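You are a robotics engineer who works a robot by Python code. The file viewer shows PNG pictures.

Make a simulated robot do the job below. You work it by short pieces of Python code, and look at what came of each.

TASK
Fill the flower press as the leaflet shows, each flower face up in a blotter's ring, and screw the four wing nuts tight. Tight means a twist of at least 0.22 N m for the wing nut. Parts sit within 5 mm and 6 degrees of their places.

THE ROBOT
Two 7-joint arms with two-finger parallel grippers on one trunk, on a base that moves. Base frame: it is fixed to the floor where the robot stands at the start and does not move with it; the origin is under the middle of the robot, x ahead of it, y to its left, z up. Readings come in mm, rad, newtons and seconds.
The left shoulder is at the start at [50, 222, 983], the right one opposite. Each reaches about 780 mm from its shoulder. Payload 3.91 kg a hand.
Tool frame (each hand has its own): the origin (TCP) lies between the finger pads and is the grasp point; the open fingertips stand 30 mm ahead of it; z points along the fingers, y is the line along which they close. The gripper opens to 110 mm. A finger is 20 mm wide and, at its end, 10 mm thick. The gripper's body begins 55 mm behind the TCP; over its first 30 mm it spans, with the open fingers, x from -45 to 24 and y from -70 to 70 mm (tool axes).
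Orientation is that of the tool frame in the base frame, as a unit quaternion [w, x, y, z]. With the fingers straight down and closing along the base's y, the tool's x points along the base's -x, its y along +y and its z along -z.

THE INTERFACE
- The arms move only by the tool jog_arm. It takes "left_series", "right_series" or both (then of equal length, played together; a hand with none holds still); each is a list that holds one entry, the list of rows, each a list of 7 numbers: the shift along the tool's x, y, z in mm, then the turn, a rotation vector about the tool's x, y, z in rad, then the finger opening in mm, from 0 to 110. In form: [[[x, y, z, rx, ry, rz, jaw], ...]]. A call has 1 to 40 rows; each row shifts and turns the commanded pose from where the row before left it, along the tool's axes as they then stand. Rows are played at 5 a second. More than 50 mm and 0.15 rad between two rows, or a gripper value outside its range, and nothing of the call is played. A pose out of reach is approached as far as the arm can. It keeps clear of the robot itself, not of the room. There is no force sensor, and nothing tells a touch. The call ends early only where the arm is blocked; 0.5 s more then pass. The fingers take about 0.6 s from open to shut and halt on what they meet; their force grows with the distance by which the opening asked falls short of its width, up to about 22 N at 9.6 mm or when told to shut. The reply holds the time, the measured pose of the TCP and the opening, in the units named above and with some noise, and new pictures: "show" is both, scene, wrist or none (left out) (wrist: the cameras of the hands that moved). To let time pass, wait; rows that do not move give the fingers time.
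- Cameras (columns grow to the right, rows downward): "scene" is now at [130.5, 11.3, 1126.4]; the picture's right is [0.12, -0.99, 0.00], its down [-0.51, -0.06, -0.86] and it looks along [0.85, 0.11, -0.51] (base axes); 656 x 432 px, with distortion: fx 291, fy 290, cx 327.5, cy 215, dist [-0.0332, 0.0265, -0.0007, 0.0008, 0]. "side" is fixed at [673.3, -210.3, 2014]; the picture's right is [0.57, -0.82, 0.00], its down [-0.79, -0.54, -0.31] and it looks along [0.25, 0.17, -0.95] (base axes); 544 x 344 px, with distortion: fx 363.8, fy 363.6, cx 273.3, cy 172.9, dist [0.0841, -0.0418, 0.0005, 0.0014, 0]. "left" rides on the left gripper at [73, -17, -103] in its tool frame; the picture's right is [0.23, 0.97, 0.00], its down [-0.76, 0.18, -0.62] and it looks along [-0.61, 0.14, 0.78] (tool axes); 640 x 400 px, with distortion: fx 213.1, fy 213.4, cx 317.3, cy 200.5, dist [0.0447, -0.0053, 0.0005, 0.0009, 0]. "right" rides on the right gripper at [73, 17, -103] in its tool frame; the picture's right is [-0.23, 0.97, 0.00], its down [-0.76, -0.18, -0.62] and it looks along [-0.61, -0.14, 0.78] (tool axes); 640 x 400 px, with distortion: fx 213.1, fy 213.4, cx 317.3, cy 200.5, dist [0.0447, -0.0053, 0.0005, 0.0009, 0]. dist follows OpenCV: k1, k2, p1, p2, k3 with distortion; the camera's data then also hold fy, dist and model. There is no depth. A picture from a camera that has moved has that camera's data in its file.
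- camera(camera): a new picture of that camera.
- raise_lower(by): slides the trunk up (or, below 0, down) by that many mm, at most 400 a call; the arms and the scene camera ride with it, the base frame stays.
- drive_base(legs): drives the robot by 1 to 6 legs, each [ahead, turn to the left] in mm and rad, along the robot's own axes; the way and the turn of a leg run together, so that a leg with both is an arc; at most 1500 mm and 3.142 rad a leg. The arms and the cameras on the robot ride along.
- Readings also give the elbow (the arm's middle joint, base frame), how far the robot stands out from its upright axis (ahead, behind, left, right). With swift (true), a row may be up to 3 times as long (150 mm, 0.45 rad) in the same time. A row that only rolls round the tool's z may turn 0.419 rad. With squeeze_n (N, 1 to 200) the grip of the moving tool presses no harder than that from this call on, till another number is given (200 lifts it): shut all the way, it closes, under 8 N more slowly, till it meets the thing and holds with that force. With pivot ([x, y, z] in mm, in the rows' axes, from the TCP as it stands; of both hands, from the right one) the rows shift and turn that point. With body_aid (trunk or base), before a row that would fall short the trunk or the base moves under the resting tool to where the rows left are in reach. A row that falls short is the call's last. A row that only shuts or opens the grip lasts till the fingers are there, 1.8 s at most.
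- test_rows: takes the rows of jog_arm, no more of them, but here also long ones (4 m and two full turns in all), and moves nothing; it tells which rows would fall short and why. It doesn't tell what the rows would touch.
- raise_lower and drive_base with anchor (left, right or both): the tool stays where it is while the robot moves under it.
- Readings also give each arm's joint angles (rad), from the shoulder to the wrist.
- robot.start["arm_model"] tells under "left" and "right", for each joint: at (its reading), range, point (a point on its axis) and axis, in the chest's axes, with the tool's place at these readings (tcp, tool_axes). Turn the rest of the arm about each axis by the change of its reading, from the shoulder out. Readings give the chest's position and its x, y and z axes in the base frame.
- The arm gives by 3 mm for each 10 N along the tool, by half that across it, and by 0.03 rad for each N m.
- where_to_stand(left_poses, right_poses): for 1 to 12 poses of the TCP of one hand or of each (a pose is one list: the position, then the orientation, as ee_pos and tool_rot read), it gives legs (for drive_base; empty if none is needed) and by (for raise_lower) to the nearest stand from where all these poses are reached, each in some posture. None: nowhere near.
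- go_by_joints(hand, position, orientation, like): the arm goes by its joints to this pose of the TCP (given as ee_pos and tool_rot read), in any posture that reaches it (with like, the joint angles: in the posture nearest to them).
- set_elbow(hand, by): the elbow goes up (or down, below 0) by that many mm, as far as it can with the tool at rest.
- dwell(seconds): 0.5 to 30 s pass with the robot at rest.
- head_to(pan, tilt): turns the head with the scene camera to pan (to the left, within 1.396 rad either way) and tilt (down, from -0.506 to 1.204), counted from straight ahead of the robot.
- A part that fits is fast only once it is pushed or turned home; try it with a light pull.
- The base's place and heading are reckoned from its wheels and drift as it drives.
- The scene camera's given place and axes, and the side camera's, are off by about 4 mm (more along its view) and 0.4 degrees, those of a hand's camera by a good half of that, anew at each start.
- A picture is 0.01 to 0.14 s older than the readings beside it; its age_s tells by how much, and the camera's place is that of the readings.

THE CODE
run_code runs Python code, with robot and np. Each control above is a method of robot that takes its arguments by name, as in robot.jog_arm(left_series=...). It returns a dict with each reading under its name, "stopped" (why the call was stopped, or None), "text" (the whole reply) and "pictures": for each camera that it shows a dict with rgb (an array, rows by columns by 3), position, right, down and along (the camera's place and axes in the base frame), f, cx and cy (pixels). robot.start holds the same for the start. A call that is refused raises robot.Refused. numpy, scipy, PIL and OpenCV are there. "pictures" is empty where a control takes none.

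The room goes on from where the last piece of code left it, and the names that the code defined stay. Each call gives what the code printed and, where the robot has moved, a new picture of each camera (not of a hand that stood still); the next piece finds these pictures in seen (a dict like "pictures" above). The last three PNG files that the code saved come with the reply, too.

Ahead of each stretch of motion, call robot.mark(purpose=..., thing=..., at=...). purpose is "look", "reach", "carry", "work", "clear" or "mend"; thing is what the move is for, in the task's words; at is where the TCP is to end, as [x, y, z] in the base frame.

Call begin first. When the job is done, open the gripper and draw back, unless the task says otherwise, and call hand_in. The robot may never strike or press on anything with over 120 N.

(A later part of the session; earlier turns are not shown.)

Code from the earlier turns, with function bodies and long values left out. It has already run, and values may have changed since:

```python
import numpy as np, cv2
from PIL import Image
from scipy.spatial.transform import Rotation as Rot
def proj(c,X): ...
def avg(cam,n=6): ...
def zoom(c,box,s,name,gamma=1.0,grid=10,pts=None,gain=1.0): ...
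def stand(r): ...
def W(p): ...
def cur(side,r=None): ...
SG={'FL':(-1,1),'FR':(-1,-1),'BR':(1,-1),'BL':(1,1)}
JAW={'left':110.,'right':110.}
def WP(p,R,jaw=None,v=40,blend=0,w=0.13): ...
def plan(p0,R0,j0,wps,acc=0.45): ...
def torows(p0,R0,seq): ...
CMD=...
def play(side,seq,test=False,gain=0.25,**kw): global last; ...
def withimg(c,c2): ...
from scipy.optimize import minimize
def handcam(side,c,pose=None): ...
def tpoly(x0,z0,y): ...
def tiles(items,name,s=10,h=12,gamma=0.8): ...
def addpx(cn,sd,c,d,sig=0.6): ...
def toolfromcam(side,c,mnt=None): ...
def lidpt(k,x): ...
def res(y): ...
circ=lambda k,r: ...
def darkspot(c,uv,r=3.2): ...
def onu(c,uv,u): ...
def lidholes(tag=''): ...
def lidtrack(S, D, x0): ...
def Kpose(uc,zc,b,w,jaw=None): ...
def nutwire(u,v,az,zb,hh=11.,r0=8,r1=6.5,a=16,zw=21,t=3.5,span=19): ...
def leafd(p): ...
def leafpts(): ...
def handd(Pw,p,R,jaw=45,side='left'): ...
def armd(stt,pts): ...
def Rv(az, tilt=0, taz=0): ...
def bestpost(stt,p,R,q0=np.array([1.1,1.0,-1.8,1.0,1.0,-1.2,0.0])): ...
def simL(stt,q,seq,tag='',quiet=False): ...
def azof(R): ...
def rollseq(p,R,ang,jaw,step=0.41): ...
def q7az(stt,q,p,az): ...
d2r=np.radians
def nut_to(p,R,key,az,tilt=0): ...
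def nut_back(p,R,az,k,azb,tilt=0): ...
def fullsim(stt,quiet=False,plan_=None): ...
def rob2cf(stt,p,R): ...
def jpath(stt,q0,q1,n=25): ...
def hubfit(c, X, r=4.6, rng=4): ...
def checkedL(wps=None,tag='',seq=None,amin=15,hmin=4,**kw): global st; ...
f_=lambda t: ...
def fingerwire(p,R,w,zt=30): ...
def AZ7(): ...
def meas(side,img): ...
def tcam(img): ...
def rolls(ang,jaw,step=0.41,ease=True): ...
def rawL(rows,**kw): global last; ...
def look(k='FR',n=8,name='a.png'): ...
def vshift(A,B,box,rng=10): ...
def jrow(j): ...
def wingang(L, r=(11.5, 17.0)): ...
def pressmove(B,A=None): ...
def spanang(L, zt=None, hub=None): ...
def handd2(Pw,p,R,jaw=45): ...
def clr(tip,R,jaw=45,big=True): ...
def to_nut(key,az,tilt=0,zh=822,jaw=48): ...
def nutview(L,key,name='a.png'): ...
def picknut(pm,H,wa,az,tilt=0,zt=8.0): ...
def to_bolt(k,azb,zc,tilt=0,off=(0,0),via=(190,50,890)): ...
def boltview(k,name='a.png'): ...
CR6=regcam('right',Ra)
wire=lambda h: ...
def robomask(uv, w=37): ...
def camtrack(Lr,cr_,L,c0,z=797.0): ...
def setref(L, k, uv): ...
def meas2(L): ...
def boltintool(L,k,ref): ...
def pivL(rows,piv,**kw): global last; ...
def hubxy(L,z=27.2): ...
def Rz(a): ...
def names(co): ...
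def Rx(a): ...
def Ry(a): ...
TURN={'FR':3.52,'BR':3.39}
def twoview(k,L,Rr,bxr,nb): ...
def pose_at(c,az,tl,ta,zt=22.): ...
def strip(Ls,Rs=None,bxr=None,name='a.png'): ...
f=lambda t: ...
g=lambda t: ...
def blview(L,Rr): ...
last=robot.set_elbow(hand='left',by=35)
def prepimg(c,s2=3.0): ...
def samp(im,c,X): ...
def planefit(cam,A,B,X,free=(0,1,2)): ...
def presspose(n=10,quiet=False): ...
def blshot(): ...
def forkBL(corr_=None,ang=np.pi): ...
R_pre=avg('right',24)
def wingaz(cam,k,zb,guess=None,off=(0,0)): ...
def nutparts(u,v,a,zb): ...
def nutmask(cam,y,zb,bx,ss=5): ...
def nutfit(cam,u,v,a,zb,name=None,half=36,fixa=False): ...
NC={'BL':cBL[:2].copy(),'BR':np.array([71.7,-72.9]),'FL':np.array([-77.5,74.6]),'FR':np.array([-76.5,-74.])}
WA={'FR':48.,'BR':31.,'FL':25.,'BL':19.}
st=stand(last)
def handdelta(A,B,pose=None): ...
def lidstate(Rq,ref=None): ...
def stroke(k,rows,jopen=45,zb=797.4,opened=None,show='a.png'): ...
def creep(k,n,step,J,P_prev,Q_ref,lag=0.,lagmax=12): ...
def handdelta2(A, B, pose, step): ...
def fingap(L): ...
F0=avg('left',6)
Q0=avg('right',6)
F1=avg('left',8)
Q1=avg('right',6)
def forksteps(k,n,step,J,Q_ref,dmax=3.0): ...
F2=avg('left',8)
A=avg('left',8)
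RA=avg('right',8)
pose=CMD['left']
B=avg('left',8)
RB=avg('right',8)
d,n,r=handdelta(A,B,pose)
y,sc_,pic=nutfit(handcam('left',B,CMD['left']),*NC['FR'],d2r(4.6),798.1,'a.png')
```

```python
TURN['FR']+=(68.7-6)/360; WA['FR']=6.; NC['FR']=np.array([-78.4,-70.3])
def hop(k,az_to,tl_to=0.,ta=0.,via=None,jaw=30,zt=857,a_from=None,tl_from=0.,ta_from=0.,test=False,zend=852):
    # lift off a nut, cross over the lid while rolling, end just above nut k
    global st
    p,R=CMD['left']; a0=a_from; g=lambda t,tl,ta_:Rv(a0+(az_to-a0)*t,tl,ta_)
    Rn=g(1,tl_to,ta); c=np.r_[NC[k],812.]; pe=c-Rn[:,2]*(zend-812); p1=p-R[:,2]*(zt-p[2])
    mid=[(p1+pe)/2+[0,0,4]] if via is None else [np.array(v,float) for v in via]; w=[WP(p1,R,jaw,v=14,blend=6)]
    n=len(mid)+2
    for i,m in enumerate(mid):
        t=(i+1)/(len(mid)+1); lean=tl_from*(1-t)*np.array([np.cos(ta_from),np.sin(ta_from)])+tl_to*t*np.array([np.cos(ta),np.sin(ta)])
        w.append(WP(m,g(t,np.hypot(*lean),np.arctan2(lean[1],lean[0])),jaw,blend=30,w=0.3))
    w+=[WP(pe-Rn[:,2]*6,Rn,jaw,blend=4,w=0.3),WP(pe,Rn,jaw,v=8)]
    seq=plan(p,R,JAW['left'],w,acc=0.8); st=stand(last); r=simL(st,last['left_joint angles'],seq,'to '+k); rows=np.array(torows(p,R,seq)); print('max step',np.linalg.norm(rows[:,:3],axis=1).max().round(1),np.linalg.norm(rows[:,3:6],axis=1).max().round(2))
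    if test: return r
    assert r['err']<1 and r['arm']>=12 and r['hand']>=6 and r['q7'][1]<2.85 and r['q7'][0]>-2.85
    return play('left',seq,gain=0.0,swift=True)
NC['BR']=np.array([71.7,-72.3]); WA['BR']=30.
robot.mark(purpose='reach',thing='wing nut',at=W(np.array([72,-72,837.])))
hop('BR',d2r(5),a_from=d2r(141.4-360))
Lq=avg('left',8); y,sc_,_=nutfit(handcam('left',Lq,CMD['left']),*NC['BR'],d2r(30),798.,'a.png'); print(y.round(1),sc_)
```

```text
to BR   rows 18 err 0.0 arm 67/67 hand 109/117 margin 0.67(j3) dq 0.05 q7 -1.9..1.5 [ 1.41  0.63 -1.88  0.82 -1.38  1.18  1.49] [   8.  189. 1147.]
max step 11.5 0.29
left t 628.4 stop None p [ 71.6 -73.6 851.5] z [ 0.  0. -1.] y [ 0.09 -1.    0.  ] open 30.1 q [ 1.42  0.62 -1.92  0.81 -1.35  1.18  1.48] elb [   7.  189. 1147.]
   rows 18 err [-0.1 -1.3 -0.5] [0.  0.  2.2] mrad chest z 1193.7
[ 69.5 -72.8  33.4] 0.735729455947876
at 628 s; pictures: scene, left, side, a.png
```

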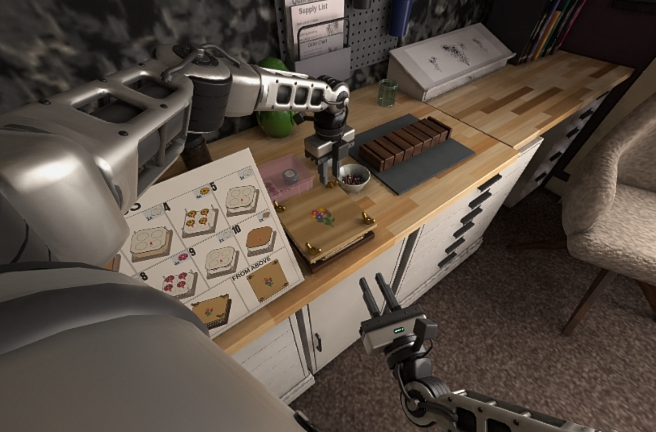

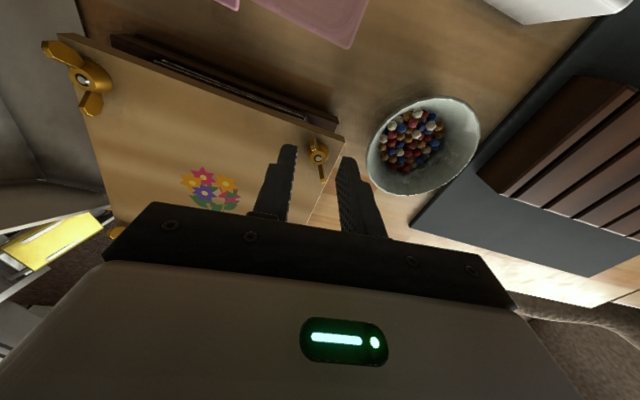

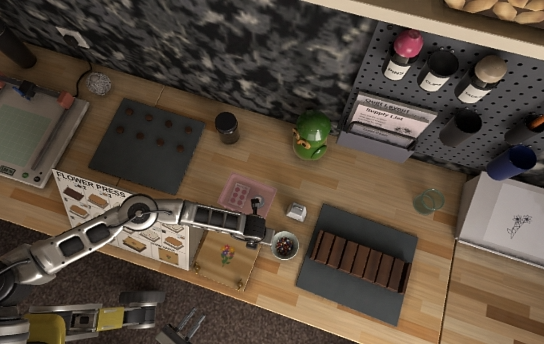

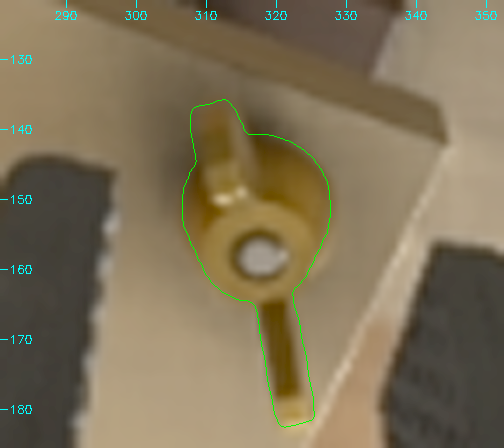

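```python
NC['BR']=np.array([70.2,-72.8]); WA['BR']=33.4
p,R=CMD['left']
checkedL([WP([*NC['BR'],847],R,28,v=8,blend=3),WP([*NC['BR'],836.0],R,20,v=8)],'down',gain=0.0)
robot.mark(purpose='work',thing='wing nut',at=W(CMD['left'][0]))
Q0=avg('right',6)
rawL(rolls(2.3,20)); Q=avg('right',4); print('spread',last['left_opening']-20,lidstate(Q,Q0))
F=avg('left',6); y,sc_,pic=nutfit(handcam('left',F,CMD['left']),*NC['BR'],azof(CMD['left'][1])+d2r(37),797.7,'a.png'); print(y.round(1),np.degrees(azof(CMD['left'][1])))
```

```text
down    rows 3 err 0.0 arm 60/60 hand 117/118 margin 0.64(j3) dq 0.02 q7 1.5..1.5 [ 1.39  0.6  -1.92  0.77 -1.35  1.15  1.47] [   2.  184. 1140.]
left t 629.5 stop None p [ 71.6 -72.2 835.5] z [-0.  0. -1.] y [ 0.09 -1.   -0.  ] open 19.8 q [ 1.38  0.59 -1.92  0.76 -1.35  1.15  1.46] elb [   2.  180. 1137.]
   rows 3 err [ 1.4  0.6 -0.5] [2.1 1.9 0.2] mrad chest z 1193.7
t 631.2 p [ 72. -74. 836.] err [ 1.8 -1.2  0. ] rot err mrad [ 1. -2. -2.] az -127 open 21.7 q [ 1.34  0.59 -1.82  0.75 -1.42  1.18 -0.83]
spread 1.6999999999999993 {'lidFL': [0.1, -0.55], 'lidFR': [0.05, -0.63], 'motif': [-0.41, -0.2], 'baseFL': [0.16, -0.28], 'baseFR': [-0.08, -0.57]}
[ 70.7 -72.1 -88.9] -126.78029288008933
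at 631 s; pictures: scene, right, left, side, a.png
```

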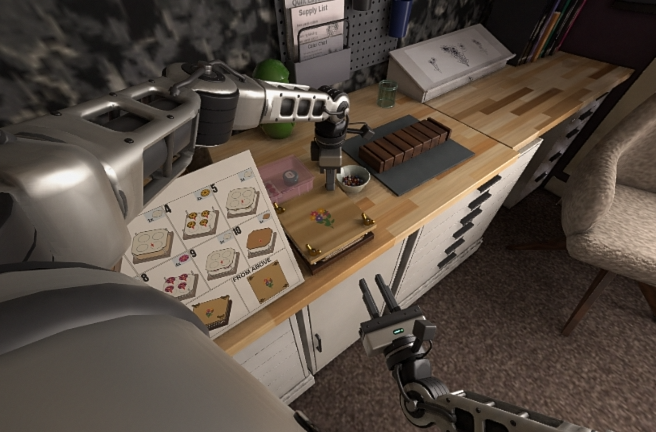

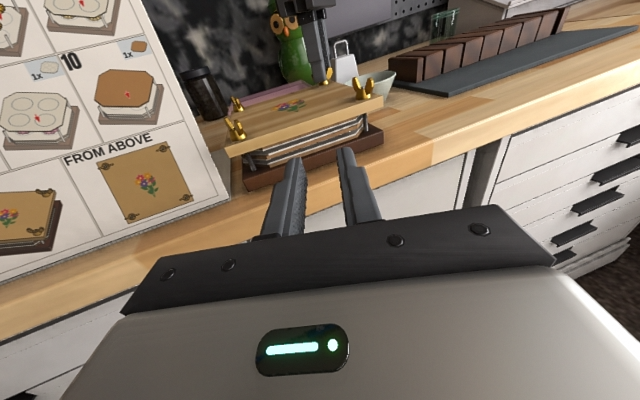

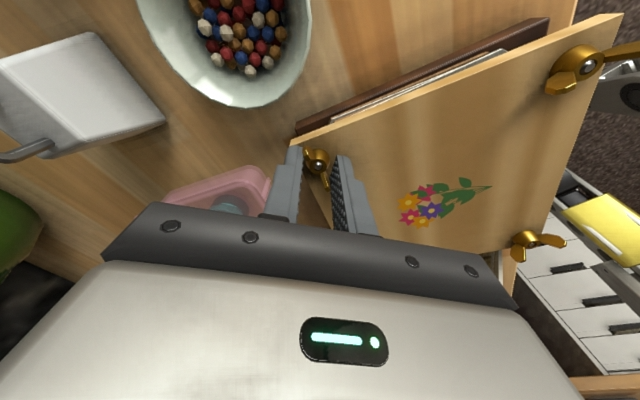

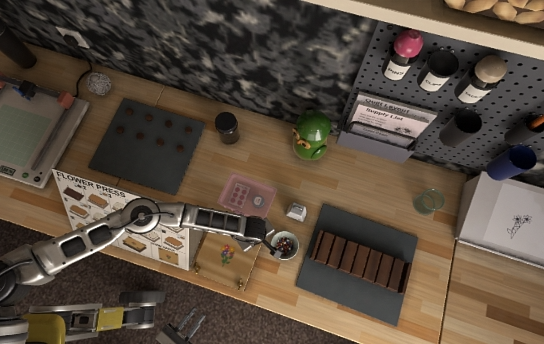

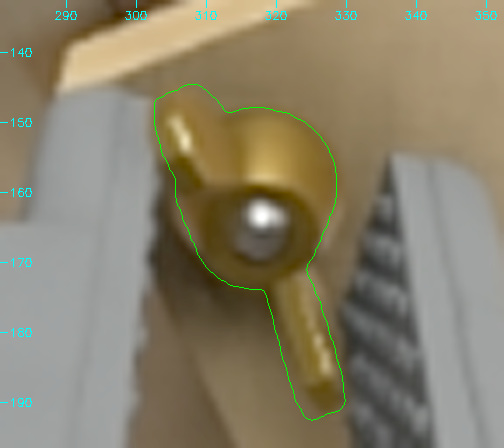

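```python
def readout(k,Jopen,zb,rows=None):
    A=avg('left',8); RA=avg('right',6); pose=CMD['left']; op=last['left_opening']
    rawL(jrow(Jopen)); B=avg('left',8); d,n,r=handdelta(A,B,pose)
    y,sc_,pic=nutfit(handcam('left',B,CMD['left']),*NC[k],azof(CMD['left'][1])+d2r(42),zb,'a.png'); y[2]%=180
    print(k,'opening',op,'spring-back mm',d[:3].round(2),'mrad',d[3:].round(1),'=> %.2f N m'%(d[5]/30),'(pts',n,')','nut',y.round(1)); return y,d
Q0=avg('right',6)
forksteps('BR',4,0.25,20,Q0,dmax=2.75)
if last['left_opening']>22.6: y,d=readout('BR',32,797.6)
```

```text
t 631.9 p [ 71.8 -73.9 835.9] err [ 1.6 -1.1 -0.1] rot err mrad [ 1.  3. -1.] az -141 open 21.7 q [ 1.34  0.6  -1.81  0.75 -1.43  1.18 -1.09]
   spread 1.7 press [-0.17, 0.13] [-0.22, 0.16] [-0.4, 0.25] [-0.1, 0.2]
t 632.6 p [ 71.6 -73.8 835.9] err [ 1.4 -1.  -0.1] rot err mrad [-1.  2. -1.] az -155 open 21.8 q [ 1.33  0.6  -1.8   0.75 -1.44  1.18 -1.34]
   spread 1.8 press [-0.26, 0.12] [-0.26, 0.16] [-0.45, 0.25] [-0.14, 0.17]
t 633.3 p [ 71.5 -73.7 835.8] err [ 1.3 -0.9 -0.2] rot err mrad [ 2.  0. -4.] az -170 open 21.8 q [ 1.33  0.6  -1.79  0.75 -1.44  1.18 -1.58]
   spread 1.8 press [-0.17, 0.01] [-0.18, 0.22] [-0.33, 0.21] [-0.05, 0.17]
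t 634.0 p [ 70.5 -72.5 836.1] err [0.3 0.3 0.1] rot err mrad [ 2.  4. -7.] az 176 open 21.8 q [ 1.33  0.6  -1.78  0.75 -1.45  1.19 -1.83]
   spread 1.8 press [-0.16, 0.09] [-0.16, 0.2] [-0.37, 0.26] [-0.05, 0.2]
at 634 s; pictures: scene, left, side
```

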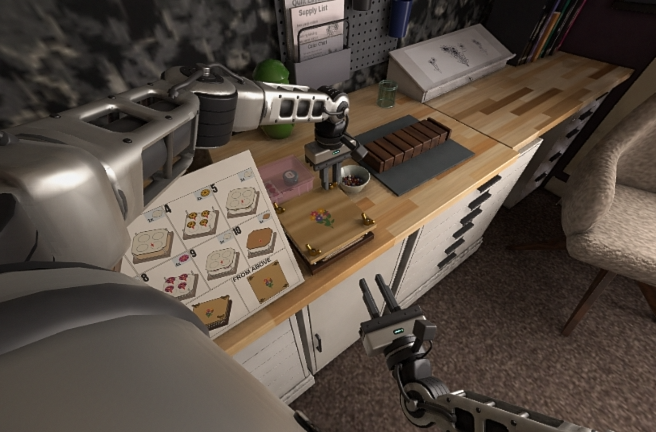

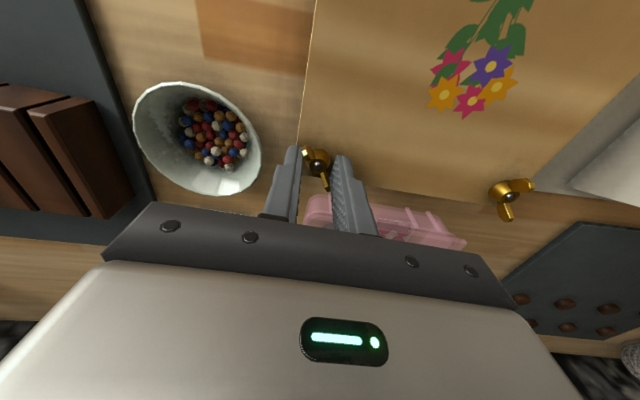

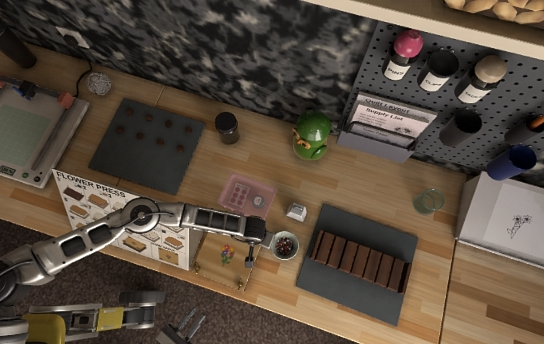

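```python
forksteps('BR',3,0.3,20,Q0,dmax=2.75)
y,d=readout('BR',43,797.6)
```

```text
t 634.7 p [ 70.5 -72.3 836.1] err [0.3 0.5 0.1] rot err mrad [-6.  4.  1.] az 159 open 21.8 q [ 1.32  0.59 -1.77  0.74 -1.46  1.2  -2.14]
   spread 1.8 press [-0.08, 0.03] [0.02, 0.2] [-0.24, 0.3] [-0.0, 0.25]
t 635.5 p [ 70.9 -72.1 836.1] err [0.7 0.7 0.1] rot err mrad [-5.  5.  0.] az 142 open 21.7 q [ 1.32  0.59 -1.76  0.74 -1.47  1.2  -2.44]
   spread 1.7 press [-0.11, -0.02] [0.04, 0.14] [-0.28, 0.33] [-0.0, 0.27]
t 636.4 p [ 70.7 -72.4 836.4] err [0.5 0.4 0.4] rot err mrad [ 4.  0. -0.] az 124 open 21.4 q [ 1.31  0.6  -1.74  0.74 -1.47  1.2  -2.74]
   spread 1.4 press [-0.09, -0.03] [0.12, 0.12] [-0.22, 0.36] [0.0, 0.29]
t 647.1 p [ 71.4 -72.7 834.5] err [ 1.2  0.1 -1.5] rot err mrad [ 1.  4. -5.] az 125 open 43.1 q [ 1.31  0.6  -1.74  0.74 -1.47  1.2  -2.74]
BR opening 21.4 spring-back mm [-0.14 -0.59 -0.15] mrad [-2.  -1.   0.2] => 0.01 N m (pts 143 ) nut [ 69.4 -72.2 168.4]
at 652 s; pictures: scene, left, side, a.png
```

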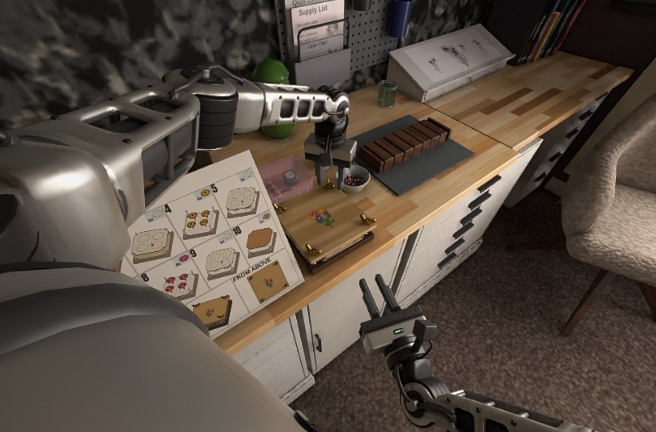

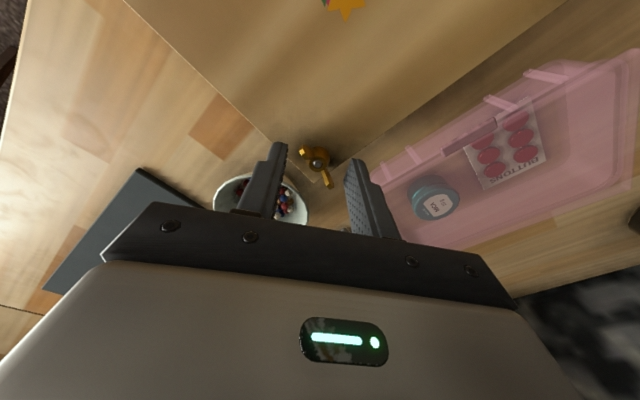

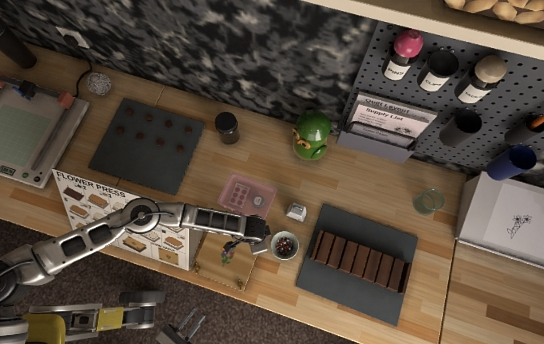

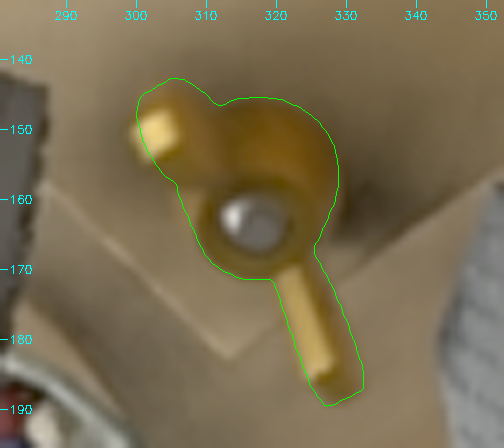

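```python
import re
def tnow(r): 
    m=re.search(r'time_s: ([\d.]+)',r['text']); return float(m.group(1)) if m else r['text'][:200]
r=robot.camera(camera='left'); print(r['text'][:300]); 
La_=avg('left',2); Ra_=avg('right',2); Sa_=avg('scene',2); Lb_=avg('left',2); Rb__=avg('right',2); Sb_=avg('scene',2)
r=robot.camera(camera='left'); print(r['text'][:300])
for L_ in (La_,Lb_):
    y,sc_,pic=nutfit(handcam('left',L_,CMD['left']),*NC['BR'],d2r(168),797.6); print(y.round(1))
print(lidstate(Ra_,Q0)); print(lidstate(Rb__,Q0))
Image.fromarray(np.concatenate([zoom(x,(215,60,400,200),4,'b.png',0.8) for x in (Q0,Rb__)],1)).save('b.png')
```

```text
taken
taken
[ 69.7 -72.2 178.1]
[ 69.7 -72.2 182.5]
{'lidFL': [0.07, -0.2], 'lidFR': [-0.05, 0.15], 'motif': [0.08, 0.12], 'baseFL': [0.05, 0.16], 'baseFR': [-0.24, 0.27]}
{'lidFL': [0.07, -0.19], 'lidFR': [0.11, 0.18], 'motif': [0.09, 0.11], 'baseFL': [0.11, 0.05], 'baseFR': [-0.28, 0.31]}
at 661 s; pictures: b.png
```

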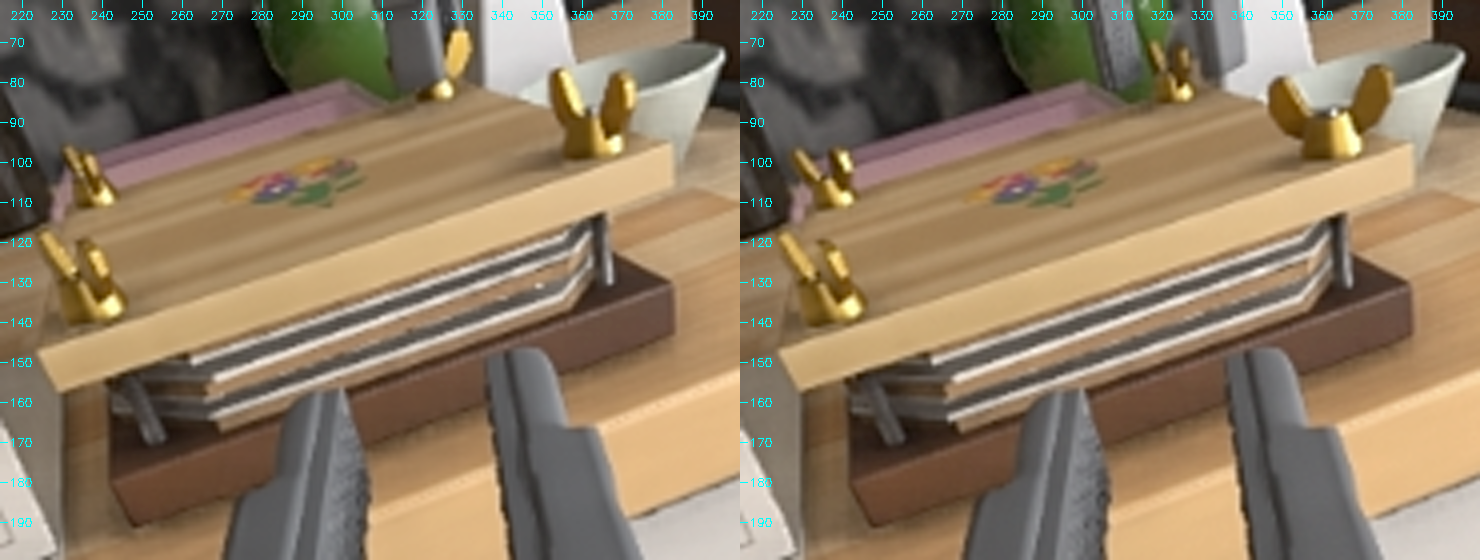

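```python
def wingsnow(n=1,show=True):
    Rq=avg('right',n); Lq=avg('left',n); out={}
    cl=handcam('left',Lq,CMD['left']); y,_,_=nutfit(cl,*NC['BR'],d2r(WA['BR']),797.6); return Rq,Lq,y
WA['BR']=186.
R_a=robot.camera(camera='right')['pictures']['right']; R_b=robot.camera(camera='right')['pictures']['right']; L_a=robot.camera(camera='left')['pictures']['left']
y,_,_=nutfit(handcam('left',L_a,CMD['left']),*NC['BR'],d2r(188),797.6); print(y.round(1))
ims=[zoom(x,(220,62,392,196),4,'a.png',0.8) for x in (Q0,Ra_,R_a,R_b)]
Image.fromarray(np.concatenate([np.concatenate(ims[:2],1),np.concatenate(ims[2:],1)],0)).save('a.png')
```

```text
[ 69.6 -72.2 184.2]
at 661 s; pictures: a.png
```

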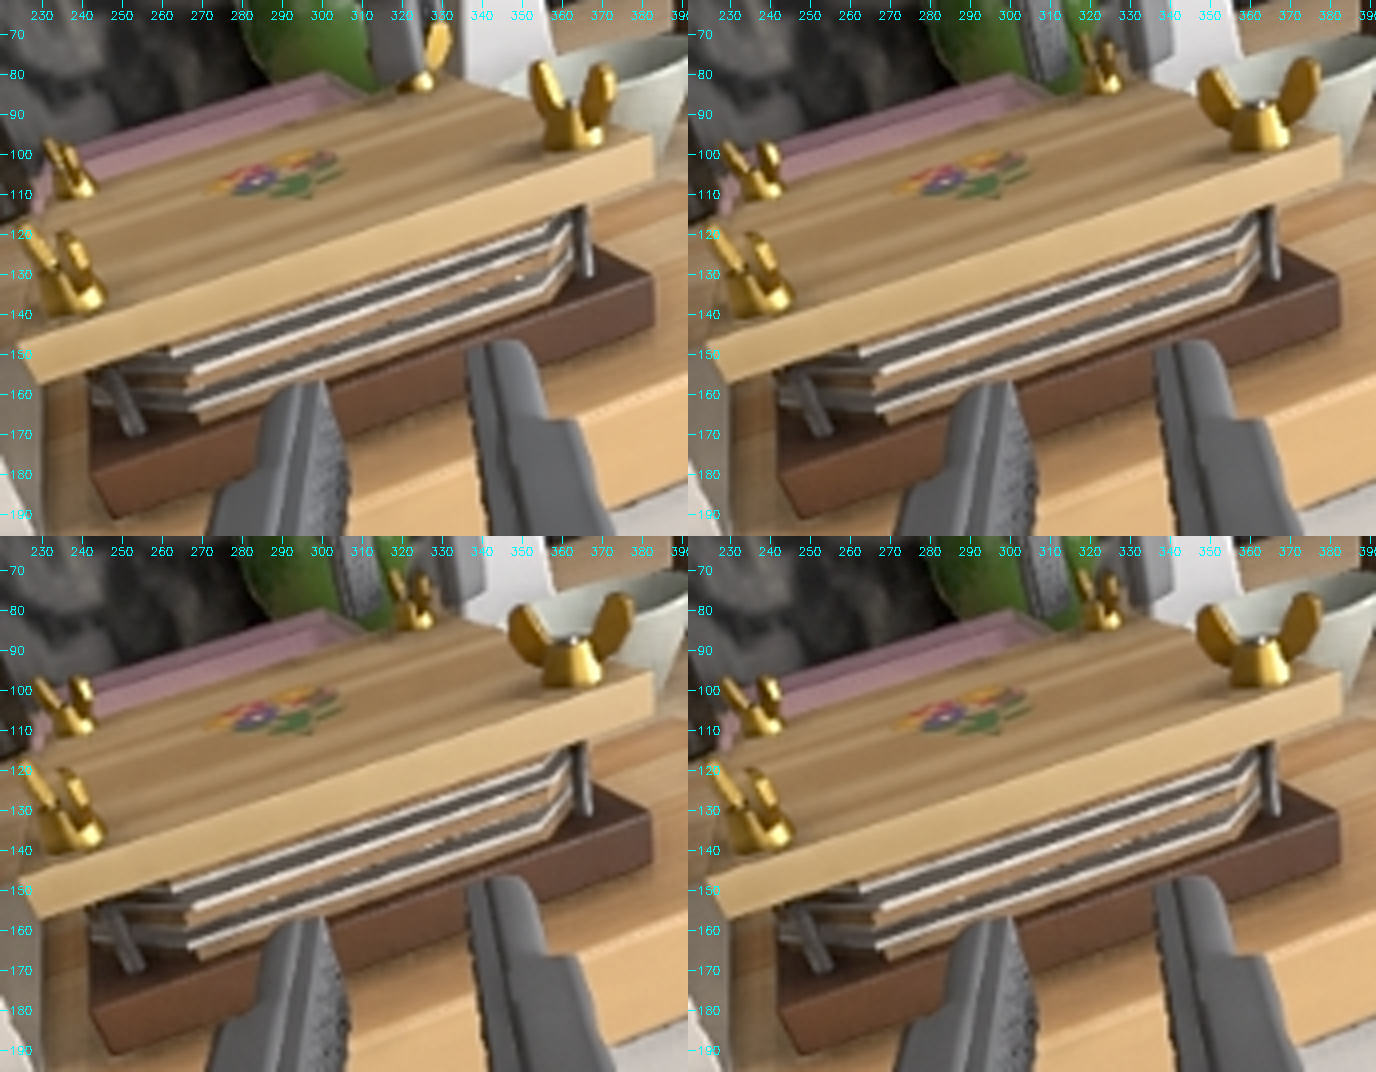

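```python
def nutfitR(im,k,a0,zb=797.,half=20,cam=None,fix=None,name=None):
    cam=withimg(CR6,im) if cam is None else cam; g=SG[k]; u,v=74*g[0],74*g[1]
    q=proj(cam,[[u,v,zb+11]])[0]; bx=(int(q[0])-half,int(q[1])-half+2,int(q[0])+half,int(q[1])+half-4)
    I=cam['rgb'].astype(np.float32)[bx[1]:bx[3],bx[0]:bx[2]]; s=np.clip((I[...,1]-I[...,2])/(I[...,1]+I[...,2]+8),0.25,0.55); s=np.maximum(s,0.55*(I[...,1]>200)*(I[...,0]>225)*(I[...,0]-I[...,2]>15)); s=s-s.mean()
    vd=np.array([u,v])-cam['position'][:2]; vd/=np.linalg.norm(vd); lat=np.array([vd[1],-vd[0]])
    def sc(y):
        c=np.array([u,v])+lat*y[0]; m=nutmask(cam,(c[0],c[1],y[2]/15),zb+y[1],bx); m=m-m.mean(); return -(m*s).sum()/np.sqrt((m*m).sum()*(s*s).sum())
    c0=min(([dl,dz,d2r(a0+da)*15] for dl in (-2,-1,0,1) for dz in (-1,0,1) for da in (-20,-10,0,10,20)),key=sc)
    r=minimize(sc,c0,method='Nelder-Mead',options=dict(xatol=0.02,fatol=1e-5,initial_simplex=np.array(c0)+np.r_[np.zeros((1,3)),np.eye(3)*0.7]))
    return round(np.degrees(r.x[2]/15),1),r.x[:2].round(1).tolist(),round(-r.fun,2)
for nm,im,aF in (('601',R_pre,49),('624',RB,6),('631',Q0,8),('653',Ra_,40),('658',Rb__,45),('661',R_a,48)):
    print(nm,'FR',nutfitR(im,'FR',aF,half=24),'BL',nutfitR(im,'BL',20 if nm<'640' else 40,half=14),'FL',nutfitR(im,'FL',25,half=20))
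```

```text
601 FR (np.float64(48.3), [-1.6, -0.9], np.float64(0.85)) BL (np.float64(3.8), [1.3, -1.6], np.float64(0.75)) FL (np.float64(22.3), [-1.0, 0.8], np.float64(0.77))
624 FR (np.float64(3.6), [-2.0, -2.1], np.float64(0.82)) BL (np.float64(3.5), [1.4, -1.7], np.float64(0.75)) FL (np.float64(22.7), [-2.4, 1.1], np.float64(0.77))
631 FR (np.float64(4.1), [-2.2, -1.1], np.float64(0.86)) BL (np.float64(3.5), [0.6, -2.0], np.float64(0.75)) FL (np.float64(22.1), [-2.2, 1.2], np.float64(0.79))
653 FR (np.float64(28.8), [-2.9, -1.5], np.float64(0.85)) BL (np.float64(29.2), [0.1, -2.2], np.float64(0.74)) FL (np.float64(22.1), [-2.4, 1.0], np.float64(0.77))
658 FR (np.float64(30.4), [-2.9, -1.7], np.float64(0.85)) BL (np.float64(30.0), [0.2, -1.8], np.float64(0.75)) FL (np.float64(22.0), [-2.4, 1.0], np.float64(0.77))
661 FR (np.float64(30.6), [-2.9, -1.6], np.float64(0.85)) BL (np.float64(29.8), [-0.0, -1.9], np.float64(0.76)) FL (np.float64(22.2), [-2.4, 1.0], np.float64(0.77))
at 661 s; pictures: none, as the robot has not moved
```

```python
TURN.update(FR=4.08,BL=3.62,BR=3.97); WA.update(FR=32.,BL=45.,BR=4.,FL=24.); NC['BR']=np.array([70.2,-72.4]); NC['FL']=np.array([-78.,75.8])
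robot.mark(purpose='reach',thing='wing nut',at=W(np.array([-78,74,836.])))
hop('FL',d2r(-4),d2r(7),d2r(-140),a_from=d2r(124.7-360),via=[(10,-25,862),(-62,40,862)])
Lq=avg('left',4); y,sc_,_=nutfit(handcam('left',Lq,CMD['left']),*NC['FL'],d2r(24),797.3,'a.png'); print(y.round(1),sc_)
Rq=avg('right',4); print(nutfitR(Rq,'FR',30,half=24),nutfitR(Rq,'BL',30,half=14)); zoom(Rq,(190,62,392,196),5,'b.png',0.8)
```

```text
to FL   rows 18 err 0.0 arm 60/75 hand 24/24 margin 0.59(j4) dq 0.11 q7 -2.7..2.2 [ 1.32  0.97 -1.8   1.92 -1.89  1.33  2.19] [  54.  278. 1146.]
max step 21.2 0.29
left t 665.4 stop None p [-80.2  72.8 851.7] z [ 0.09  0.08 -0.99] y [-0.07 -0.99 -0.09] open 30.2 q [ 1.38  0.96 -1.87  1.92 -1.86  1.3   2.19] elb [  53.  274. 1151.]
   rows 18 err [ 1.6  0.1 -0. ] [0.8 2.7 0.5] mrad chest z 1193.5
[-75.4  78.5  25.3] 0.8527605533599854
(np.float64(36.5), [-2.8, -1.9], np.float64(0.86)) (np.float64(17.8), [-0.0, -9.3], np.float64(0.69))
at 665 s; pictures: scene, left, side, a.png, b.png
```

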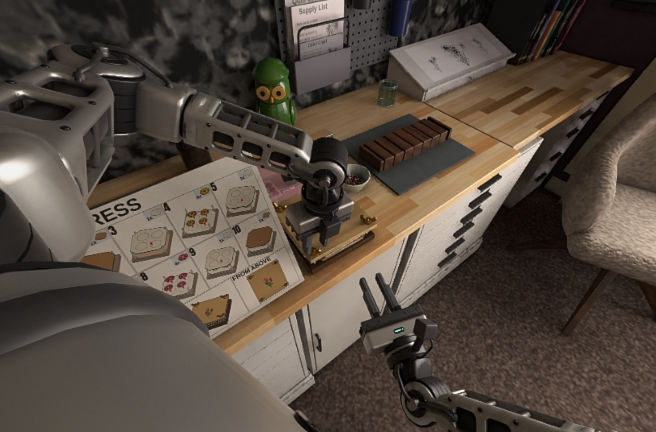

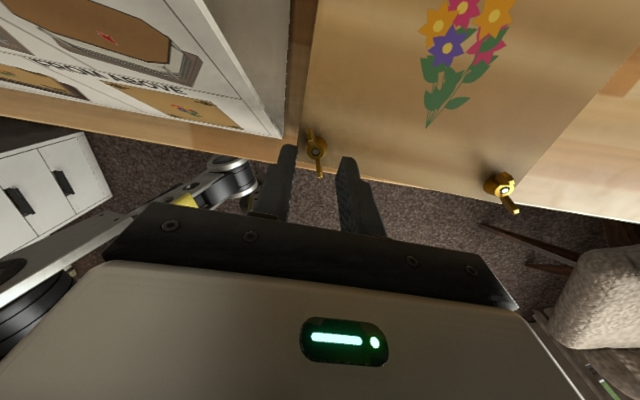

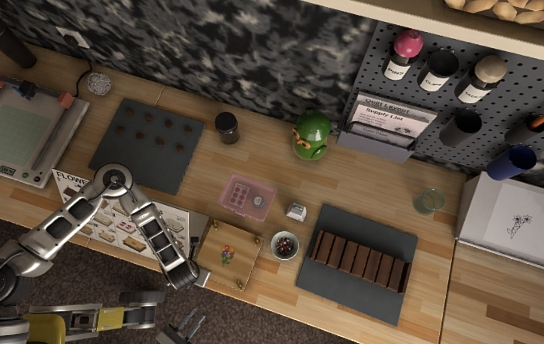

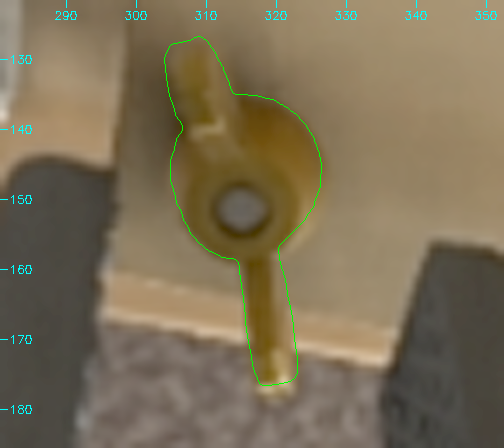

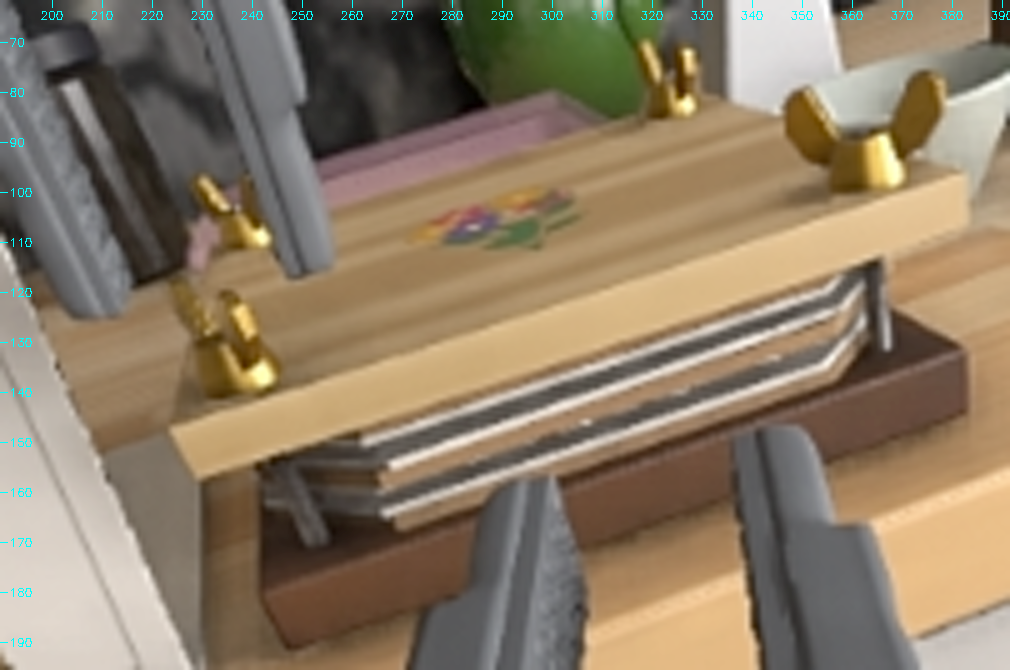

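```python
NC['FL']=np.array([-75.8,78.2]); p,R=CMD['left']; c=np.r_[NC['FL'],812.]
checkedL([WP(c-35*R[:,2],R,28,v=8,blend=3),WP(c-24.7*R[:,2],R,20,v=8)],'down',gain=0.0)
robot.mark(purpose='work',thing='wing nut',at=W(CMD['left'][0]))
Q0=avg('right',2)
def others(Q,ks=('FR',)):
    out={}
    for k in ks:
        a,_,s=nutfitR(Q,k,WR[k],half={'FR':24,'FL':20}.get(k,14)); WR[k]=a; out[k]=a
    return out
WR={'FR':36.,'BL':33.,'BR':5.,'FL':22.}
rawL(rolls(1.7,20)); Q=avg('right',2); print('spread',last['left_opening']-20,lidstate(Q,Q0),others(Q,('FR','BR')))
F=avg('left',2); y,sc_,pic=nutfit(handcam('left',F,CMD['left']),*NC['FL'],azof(CMD['left'][1])+d2r(37),797.2,'a.png'); print(y.round(1),np.degrees(azof(CMD['left'][1])))
```

```text
down    rows 3 err 0.0 arm 74/74 hand 15/15 margin 0.60(j4) dq 0.01 q7 2.2..2.2 [ 1.35  0.96 -1.89  1.9  -1.89  1.27  2.19] [  54.  276. 1147.]
left t 666.3 stop None p [-76.   76.1 834.9] z [ 0.09  0.08 -0.99] y [-0.07 -0.99 -0.09] open 20.3 q [ 1.35  0.96 -1.88  1.89 -1.89  1.27  2.18] elb [  53.  277. 1146.]
   rows 3 err [ 2.1 -0.2 -1.6] [0.8 2.7 0.5] mrad chest z 1193.5
t 668.0 p [-76.3  76.4 835.4] err [ 1.8  0.1 -1.1] rot err mrad [-3. -4. -1.] az -101 open 20.3 q [ 1.44  0.93 -2.01  1.88 -1.86  1.21  0.51]
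spread 0.3000000000000007 {'lidFL': [0.07, 0.21], 'lidFR': [0.48, 0.4], 'motif': [0.07, 0.08], 'baseFL': [0.0, -0.42], 'baseFR': [-0.02, 0.19]} {'FR': np.float64(40.0), 'BR': np.float64(16.4)}
[-74.9  79.  -68.2] -101.19364789140936
at 671 s; pictures: scene, left, side, a.png
```

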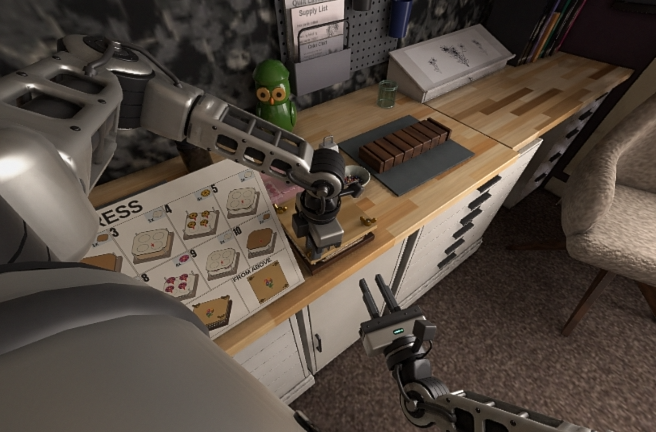

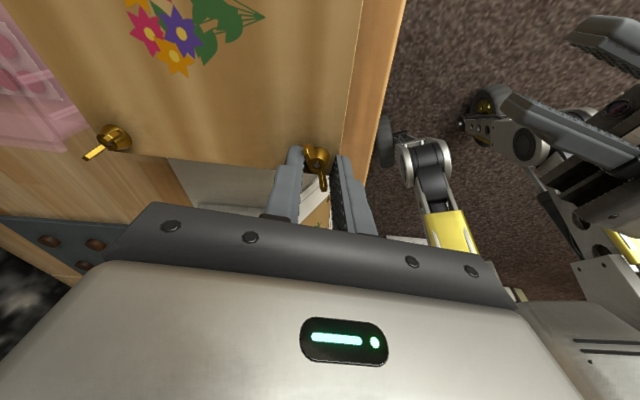

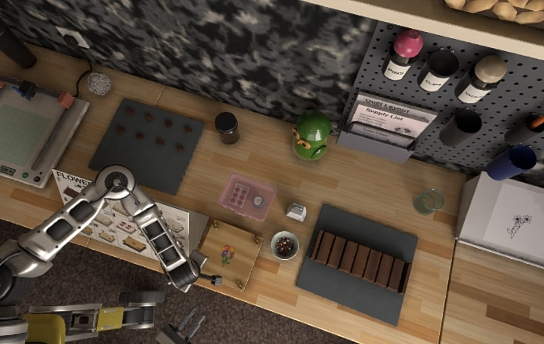

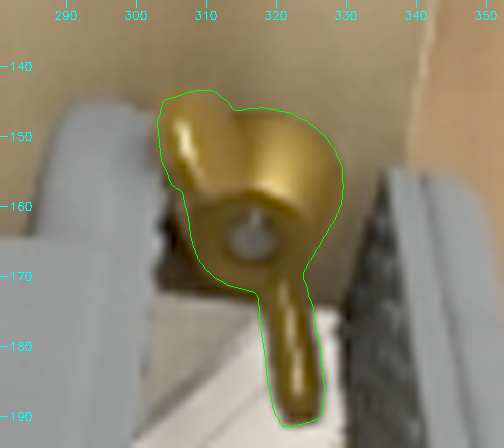

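```python
for i in range(2):
    rawL(rolls(0.78,20,ease=False)); Q=robot.camera(camera='right')['pictures']['right']; print('spread',round(last['left_opening']-20,1))
    if last['left_opening']>22.6: break
F=robot.camera(camera='left')['pictures']['left']
print(lidstate(Q,Q0),others(Q,('FR','BR')))
y,sc_,pic=nutfit(handcam('left',F,CMD['left']),*NC['FL'],azof(CMD['left'][1])+d2r(37),797.0,'a.png'); print(y.round(1),np.degrees(azof(CMD['left'][1])))
```

```text
t 674.6 p [-76.1  75.9 835.4] err [ 2.  -0.3 -1.1] rot err mrad [-2. -5. -1.] az -146 open 20.9 q [ 1.52  0.91 -2.09  1.89 -1.82  1.18 -0.26]
spread 0.9
t 676.4 p [-77.5  77.8 835.9] err [ 0.7  1.5 -0.6] rot err mrad [ 0. -3. -0.] az 169 open 21.2 q [ 1.54  0.91 -2.12  1.9  -1.82  1.16 -1.03]
spread 1.2
{'lidFL': [0.19, 0.02], 'lidFR': [0.0, -0.05], 'motif': [0.04, -0.0], 'baseFL': [0.01, 0.05], 'baseFR': [0.09, -0.02]} {'FR': np.float64(48.9), 'BR': np.float64(26.0)}
[-74.4  78.  206.6] 169.00593537403816
at 677 s; pictures: scene, left, side, a.png
```

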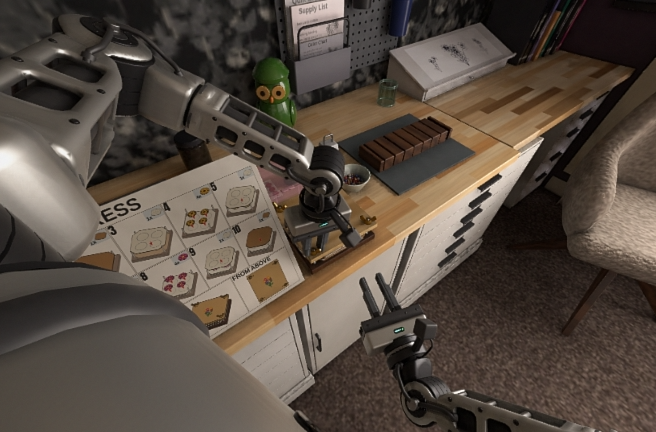

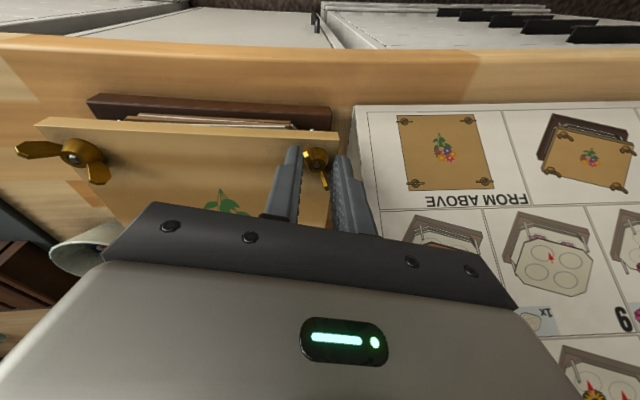

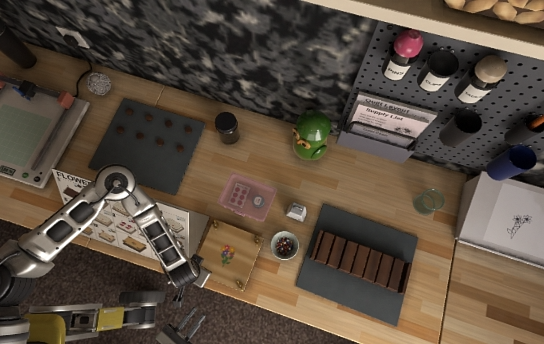

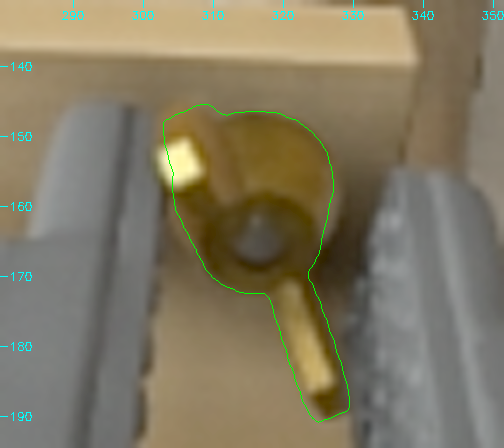

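```python
TURN['FL']=3.88
def shot(c): return robot.camera(camera=c)['pictures'][c]
LOG=[]
rawL(jrow(43)+rolls(-np.pi-0.2,43)+jrow(20)+rolls(0.2+0.5,20,ease=False)); Q=shot('right'); LOG.append((last['time_s'],last['left_opening']-20,Q))
for i in range(4):
    if last['left_opening']>22.6: break
    rawL(rolls(0.45,20,ease=False)); Q=shot('right'); LOG.append((last['time_s'],last['left_opening']-20,Q))
    if np.abs(vshift(Q0,Q,(368,122,388,146),4)).max()>1.5: break
F=shot('left')
for t_,s_,Q in LOG: print(t_,round(s_,1),others(Q,('FR','BR')),vshift(Q0,Q,(368,122,388,146),4))
y,sc_,pic=nutfit(handcam('left',F,CMD['left']),*NC['FL'],azof(CMD['left'][1])+d2r(39),796.7,'a.png'); print(y.round(1),np.degrees(azof(CMD['left'][1])))
```

```text
t 681.4 p [-77.   78.  835.5] err [ 1.1  1.7 -1. ] rot err mrad [ 0.  1. -1.] az -39 open 21.2 q [ 1.39  0.95 -1.93  1.89 -1.88  1.25  1.57]
t 682.2 p [-77.6  78.2 835.9] err [ 0.5  2.  -0.6] rot err mrad [ 3. -3. -4.] az -65 open 21.9 q [ 1.4   0.94 -1.95  1.89 -1.87  1.24  1.13]
t 683.2 p [-76.4  77.4 836.7] err [1.7 1.2 0.2] rot err mrad [ 3. -2. -0.] az -91 open 22.4 q [ 1.44  0.94 -2.    1.89 -1.86  1.22  0.69]
t 684.1 p [-75.9  77.5 836.8] err [2.2 1.3 0.3] rot err mrad [-2. -2. -2.] az -117 open 22.5 q [ 1.47  0.93 -2.04  1.89 -1.85  1.19  0.24]
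t 685.0 p [-76.5  75.6 835.5] err [ 1.6 -0.6 -1. ] rot err mrad [-5. -2. -5.] az -142 open 22.5 q [ 1.48  0.92 -2.06  1.89 -1.84  1.18 -0.2 ]
681.4 1.2 {'FR': np.float64(47.3), 'BR': np.float64(28.7)} [0.15 0.2 ]
682.2 1.9 {'FR': np.float64(47.6), 'BR': np.float64(21.6)} [0.07 0.07]
683.2 2.4 {'FR': np.float64(48.1), 'BR': np.float64(27.1)} [ 0.21 -0.03]
684.1 2.5 {'FR': np.float64(48.2), 'BR': np.float64(28.4)} [ 0.15 -0.1 ]
685.0 2.5 {'FR': np.float64(47.1), 'BR': np.float64(27.6)} [0.1  0.03]
[ -75.1   77.8 -103.7] -142.5837672937331
at 685 s; pictures: scene, left, side, a.png
```

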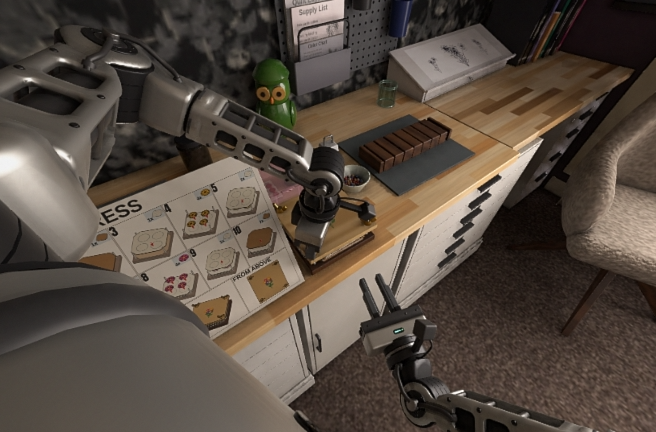

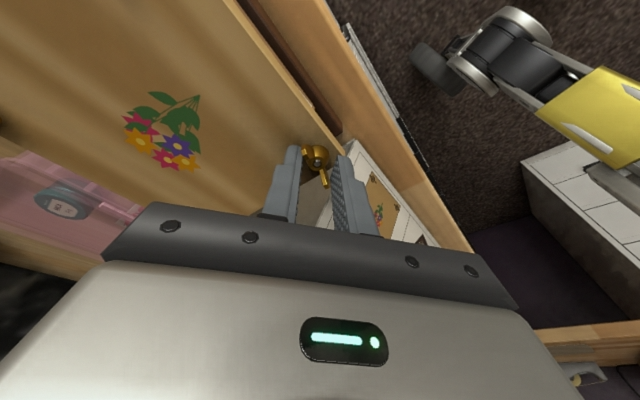

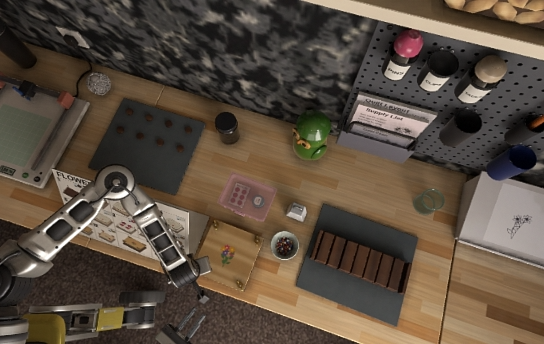

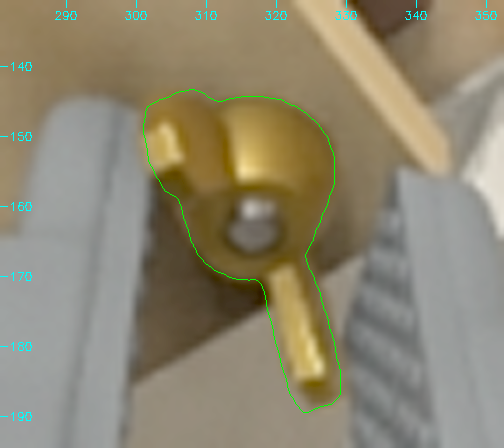

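```python
def lagz():
    p,R=CMD['left']; return -Rot.from_matrix(R.T@cur('left')[1]).as_rotvec()[2]*1000
LOG=[]
for i in range(2):
    rawL(rolls(0.42,20,ease=False)); Q=shot('right'); LOG.append((last['time_s'],last['left_opening']-20,Q))
    if np.abs(vshift(Q0,Q,(368,122,388,146),4)).max()>1.5 or lagz()>11: break
y,d=readout('FL',43,796.6)
for t_,s_,Q in LOG: print(t_,round(s_,1),others(Q,('FR','BR')),lidstate(Q,Q0))
Q=avg('right',4); print(others(Q,('FR','BR')),lidstate(Q,R_pre)); zoom(Q,(190,62,392,196),5,'b.png',0.8)
```

```text
t 685.8 p [-76.4  75.3 835.3] err [ 1.7 -1.  -1.2] rot err mrad [-4. -1. -6.] az -166 open 22.7 q [ 1.51  0.91 -2.1   1.88 -1.83  1.16 -0.62]
t 686.6 p [-75.2  76.2 837.9] err [ 2.9 -0.   1.4] rot err mrad [  2.  -2. -15.] az 170 open 25.1 q [ 1.52  0.91 -2.11  1.89 -1.83  1.15 -1.02]
t 687.3 p [-77.   75.9 836.2] err [ 1.1 -0.3 -0.3] rot err mrad [ 2.  5. -3.] az 169 open 43.4 q [ 1.52  0.91 -2.11  1.88 -1.82  1.15 -1.04]
FL opening 25.1 spring-back mm [ 1.4  -0.62 -0.49] mrad [-2.1  7.1 10.8] => 0.36 N m (pts 258 ) nut [-72.5  78.9  34.3]
685.8 2.7 {'FR': np.float64(48.6), 'BR': np.float64(19.2)} {'lidFL': [0.14, 0.55], 'lidFR': [0.19, 0.17], 'motif': [0.19, 0.2], 'baseFL': [-0.0, -0.2], 'baseFR': [-0.05, 0.18]}
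686.6 5.1 {'FR': np.float64(50.4), 'BR': np.float64(32.3)} {'lidFL': [2.86, -1.0], 'lidFR': [1.62, 12.49], 'motif': [0.6, 1.51], 'baseFL': [0.11, -0.49], 'baseFR': [0.69, -3.44]}
{'FR': np.float64(48.5), 'BR': np.float64(31.8)} {'lidFL': [0.72, -1.0], 'lidFR': [0.45, 6.76], 'motif': [0.63, 1.54], 'baseFL': [-1.83, -0.3], 'baseFR': [0.61, -2.48]}
at 687 s; pictures: scene, left, side, a.png, b.png
```

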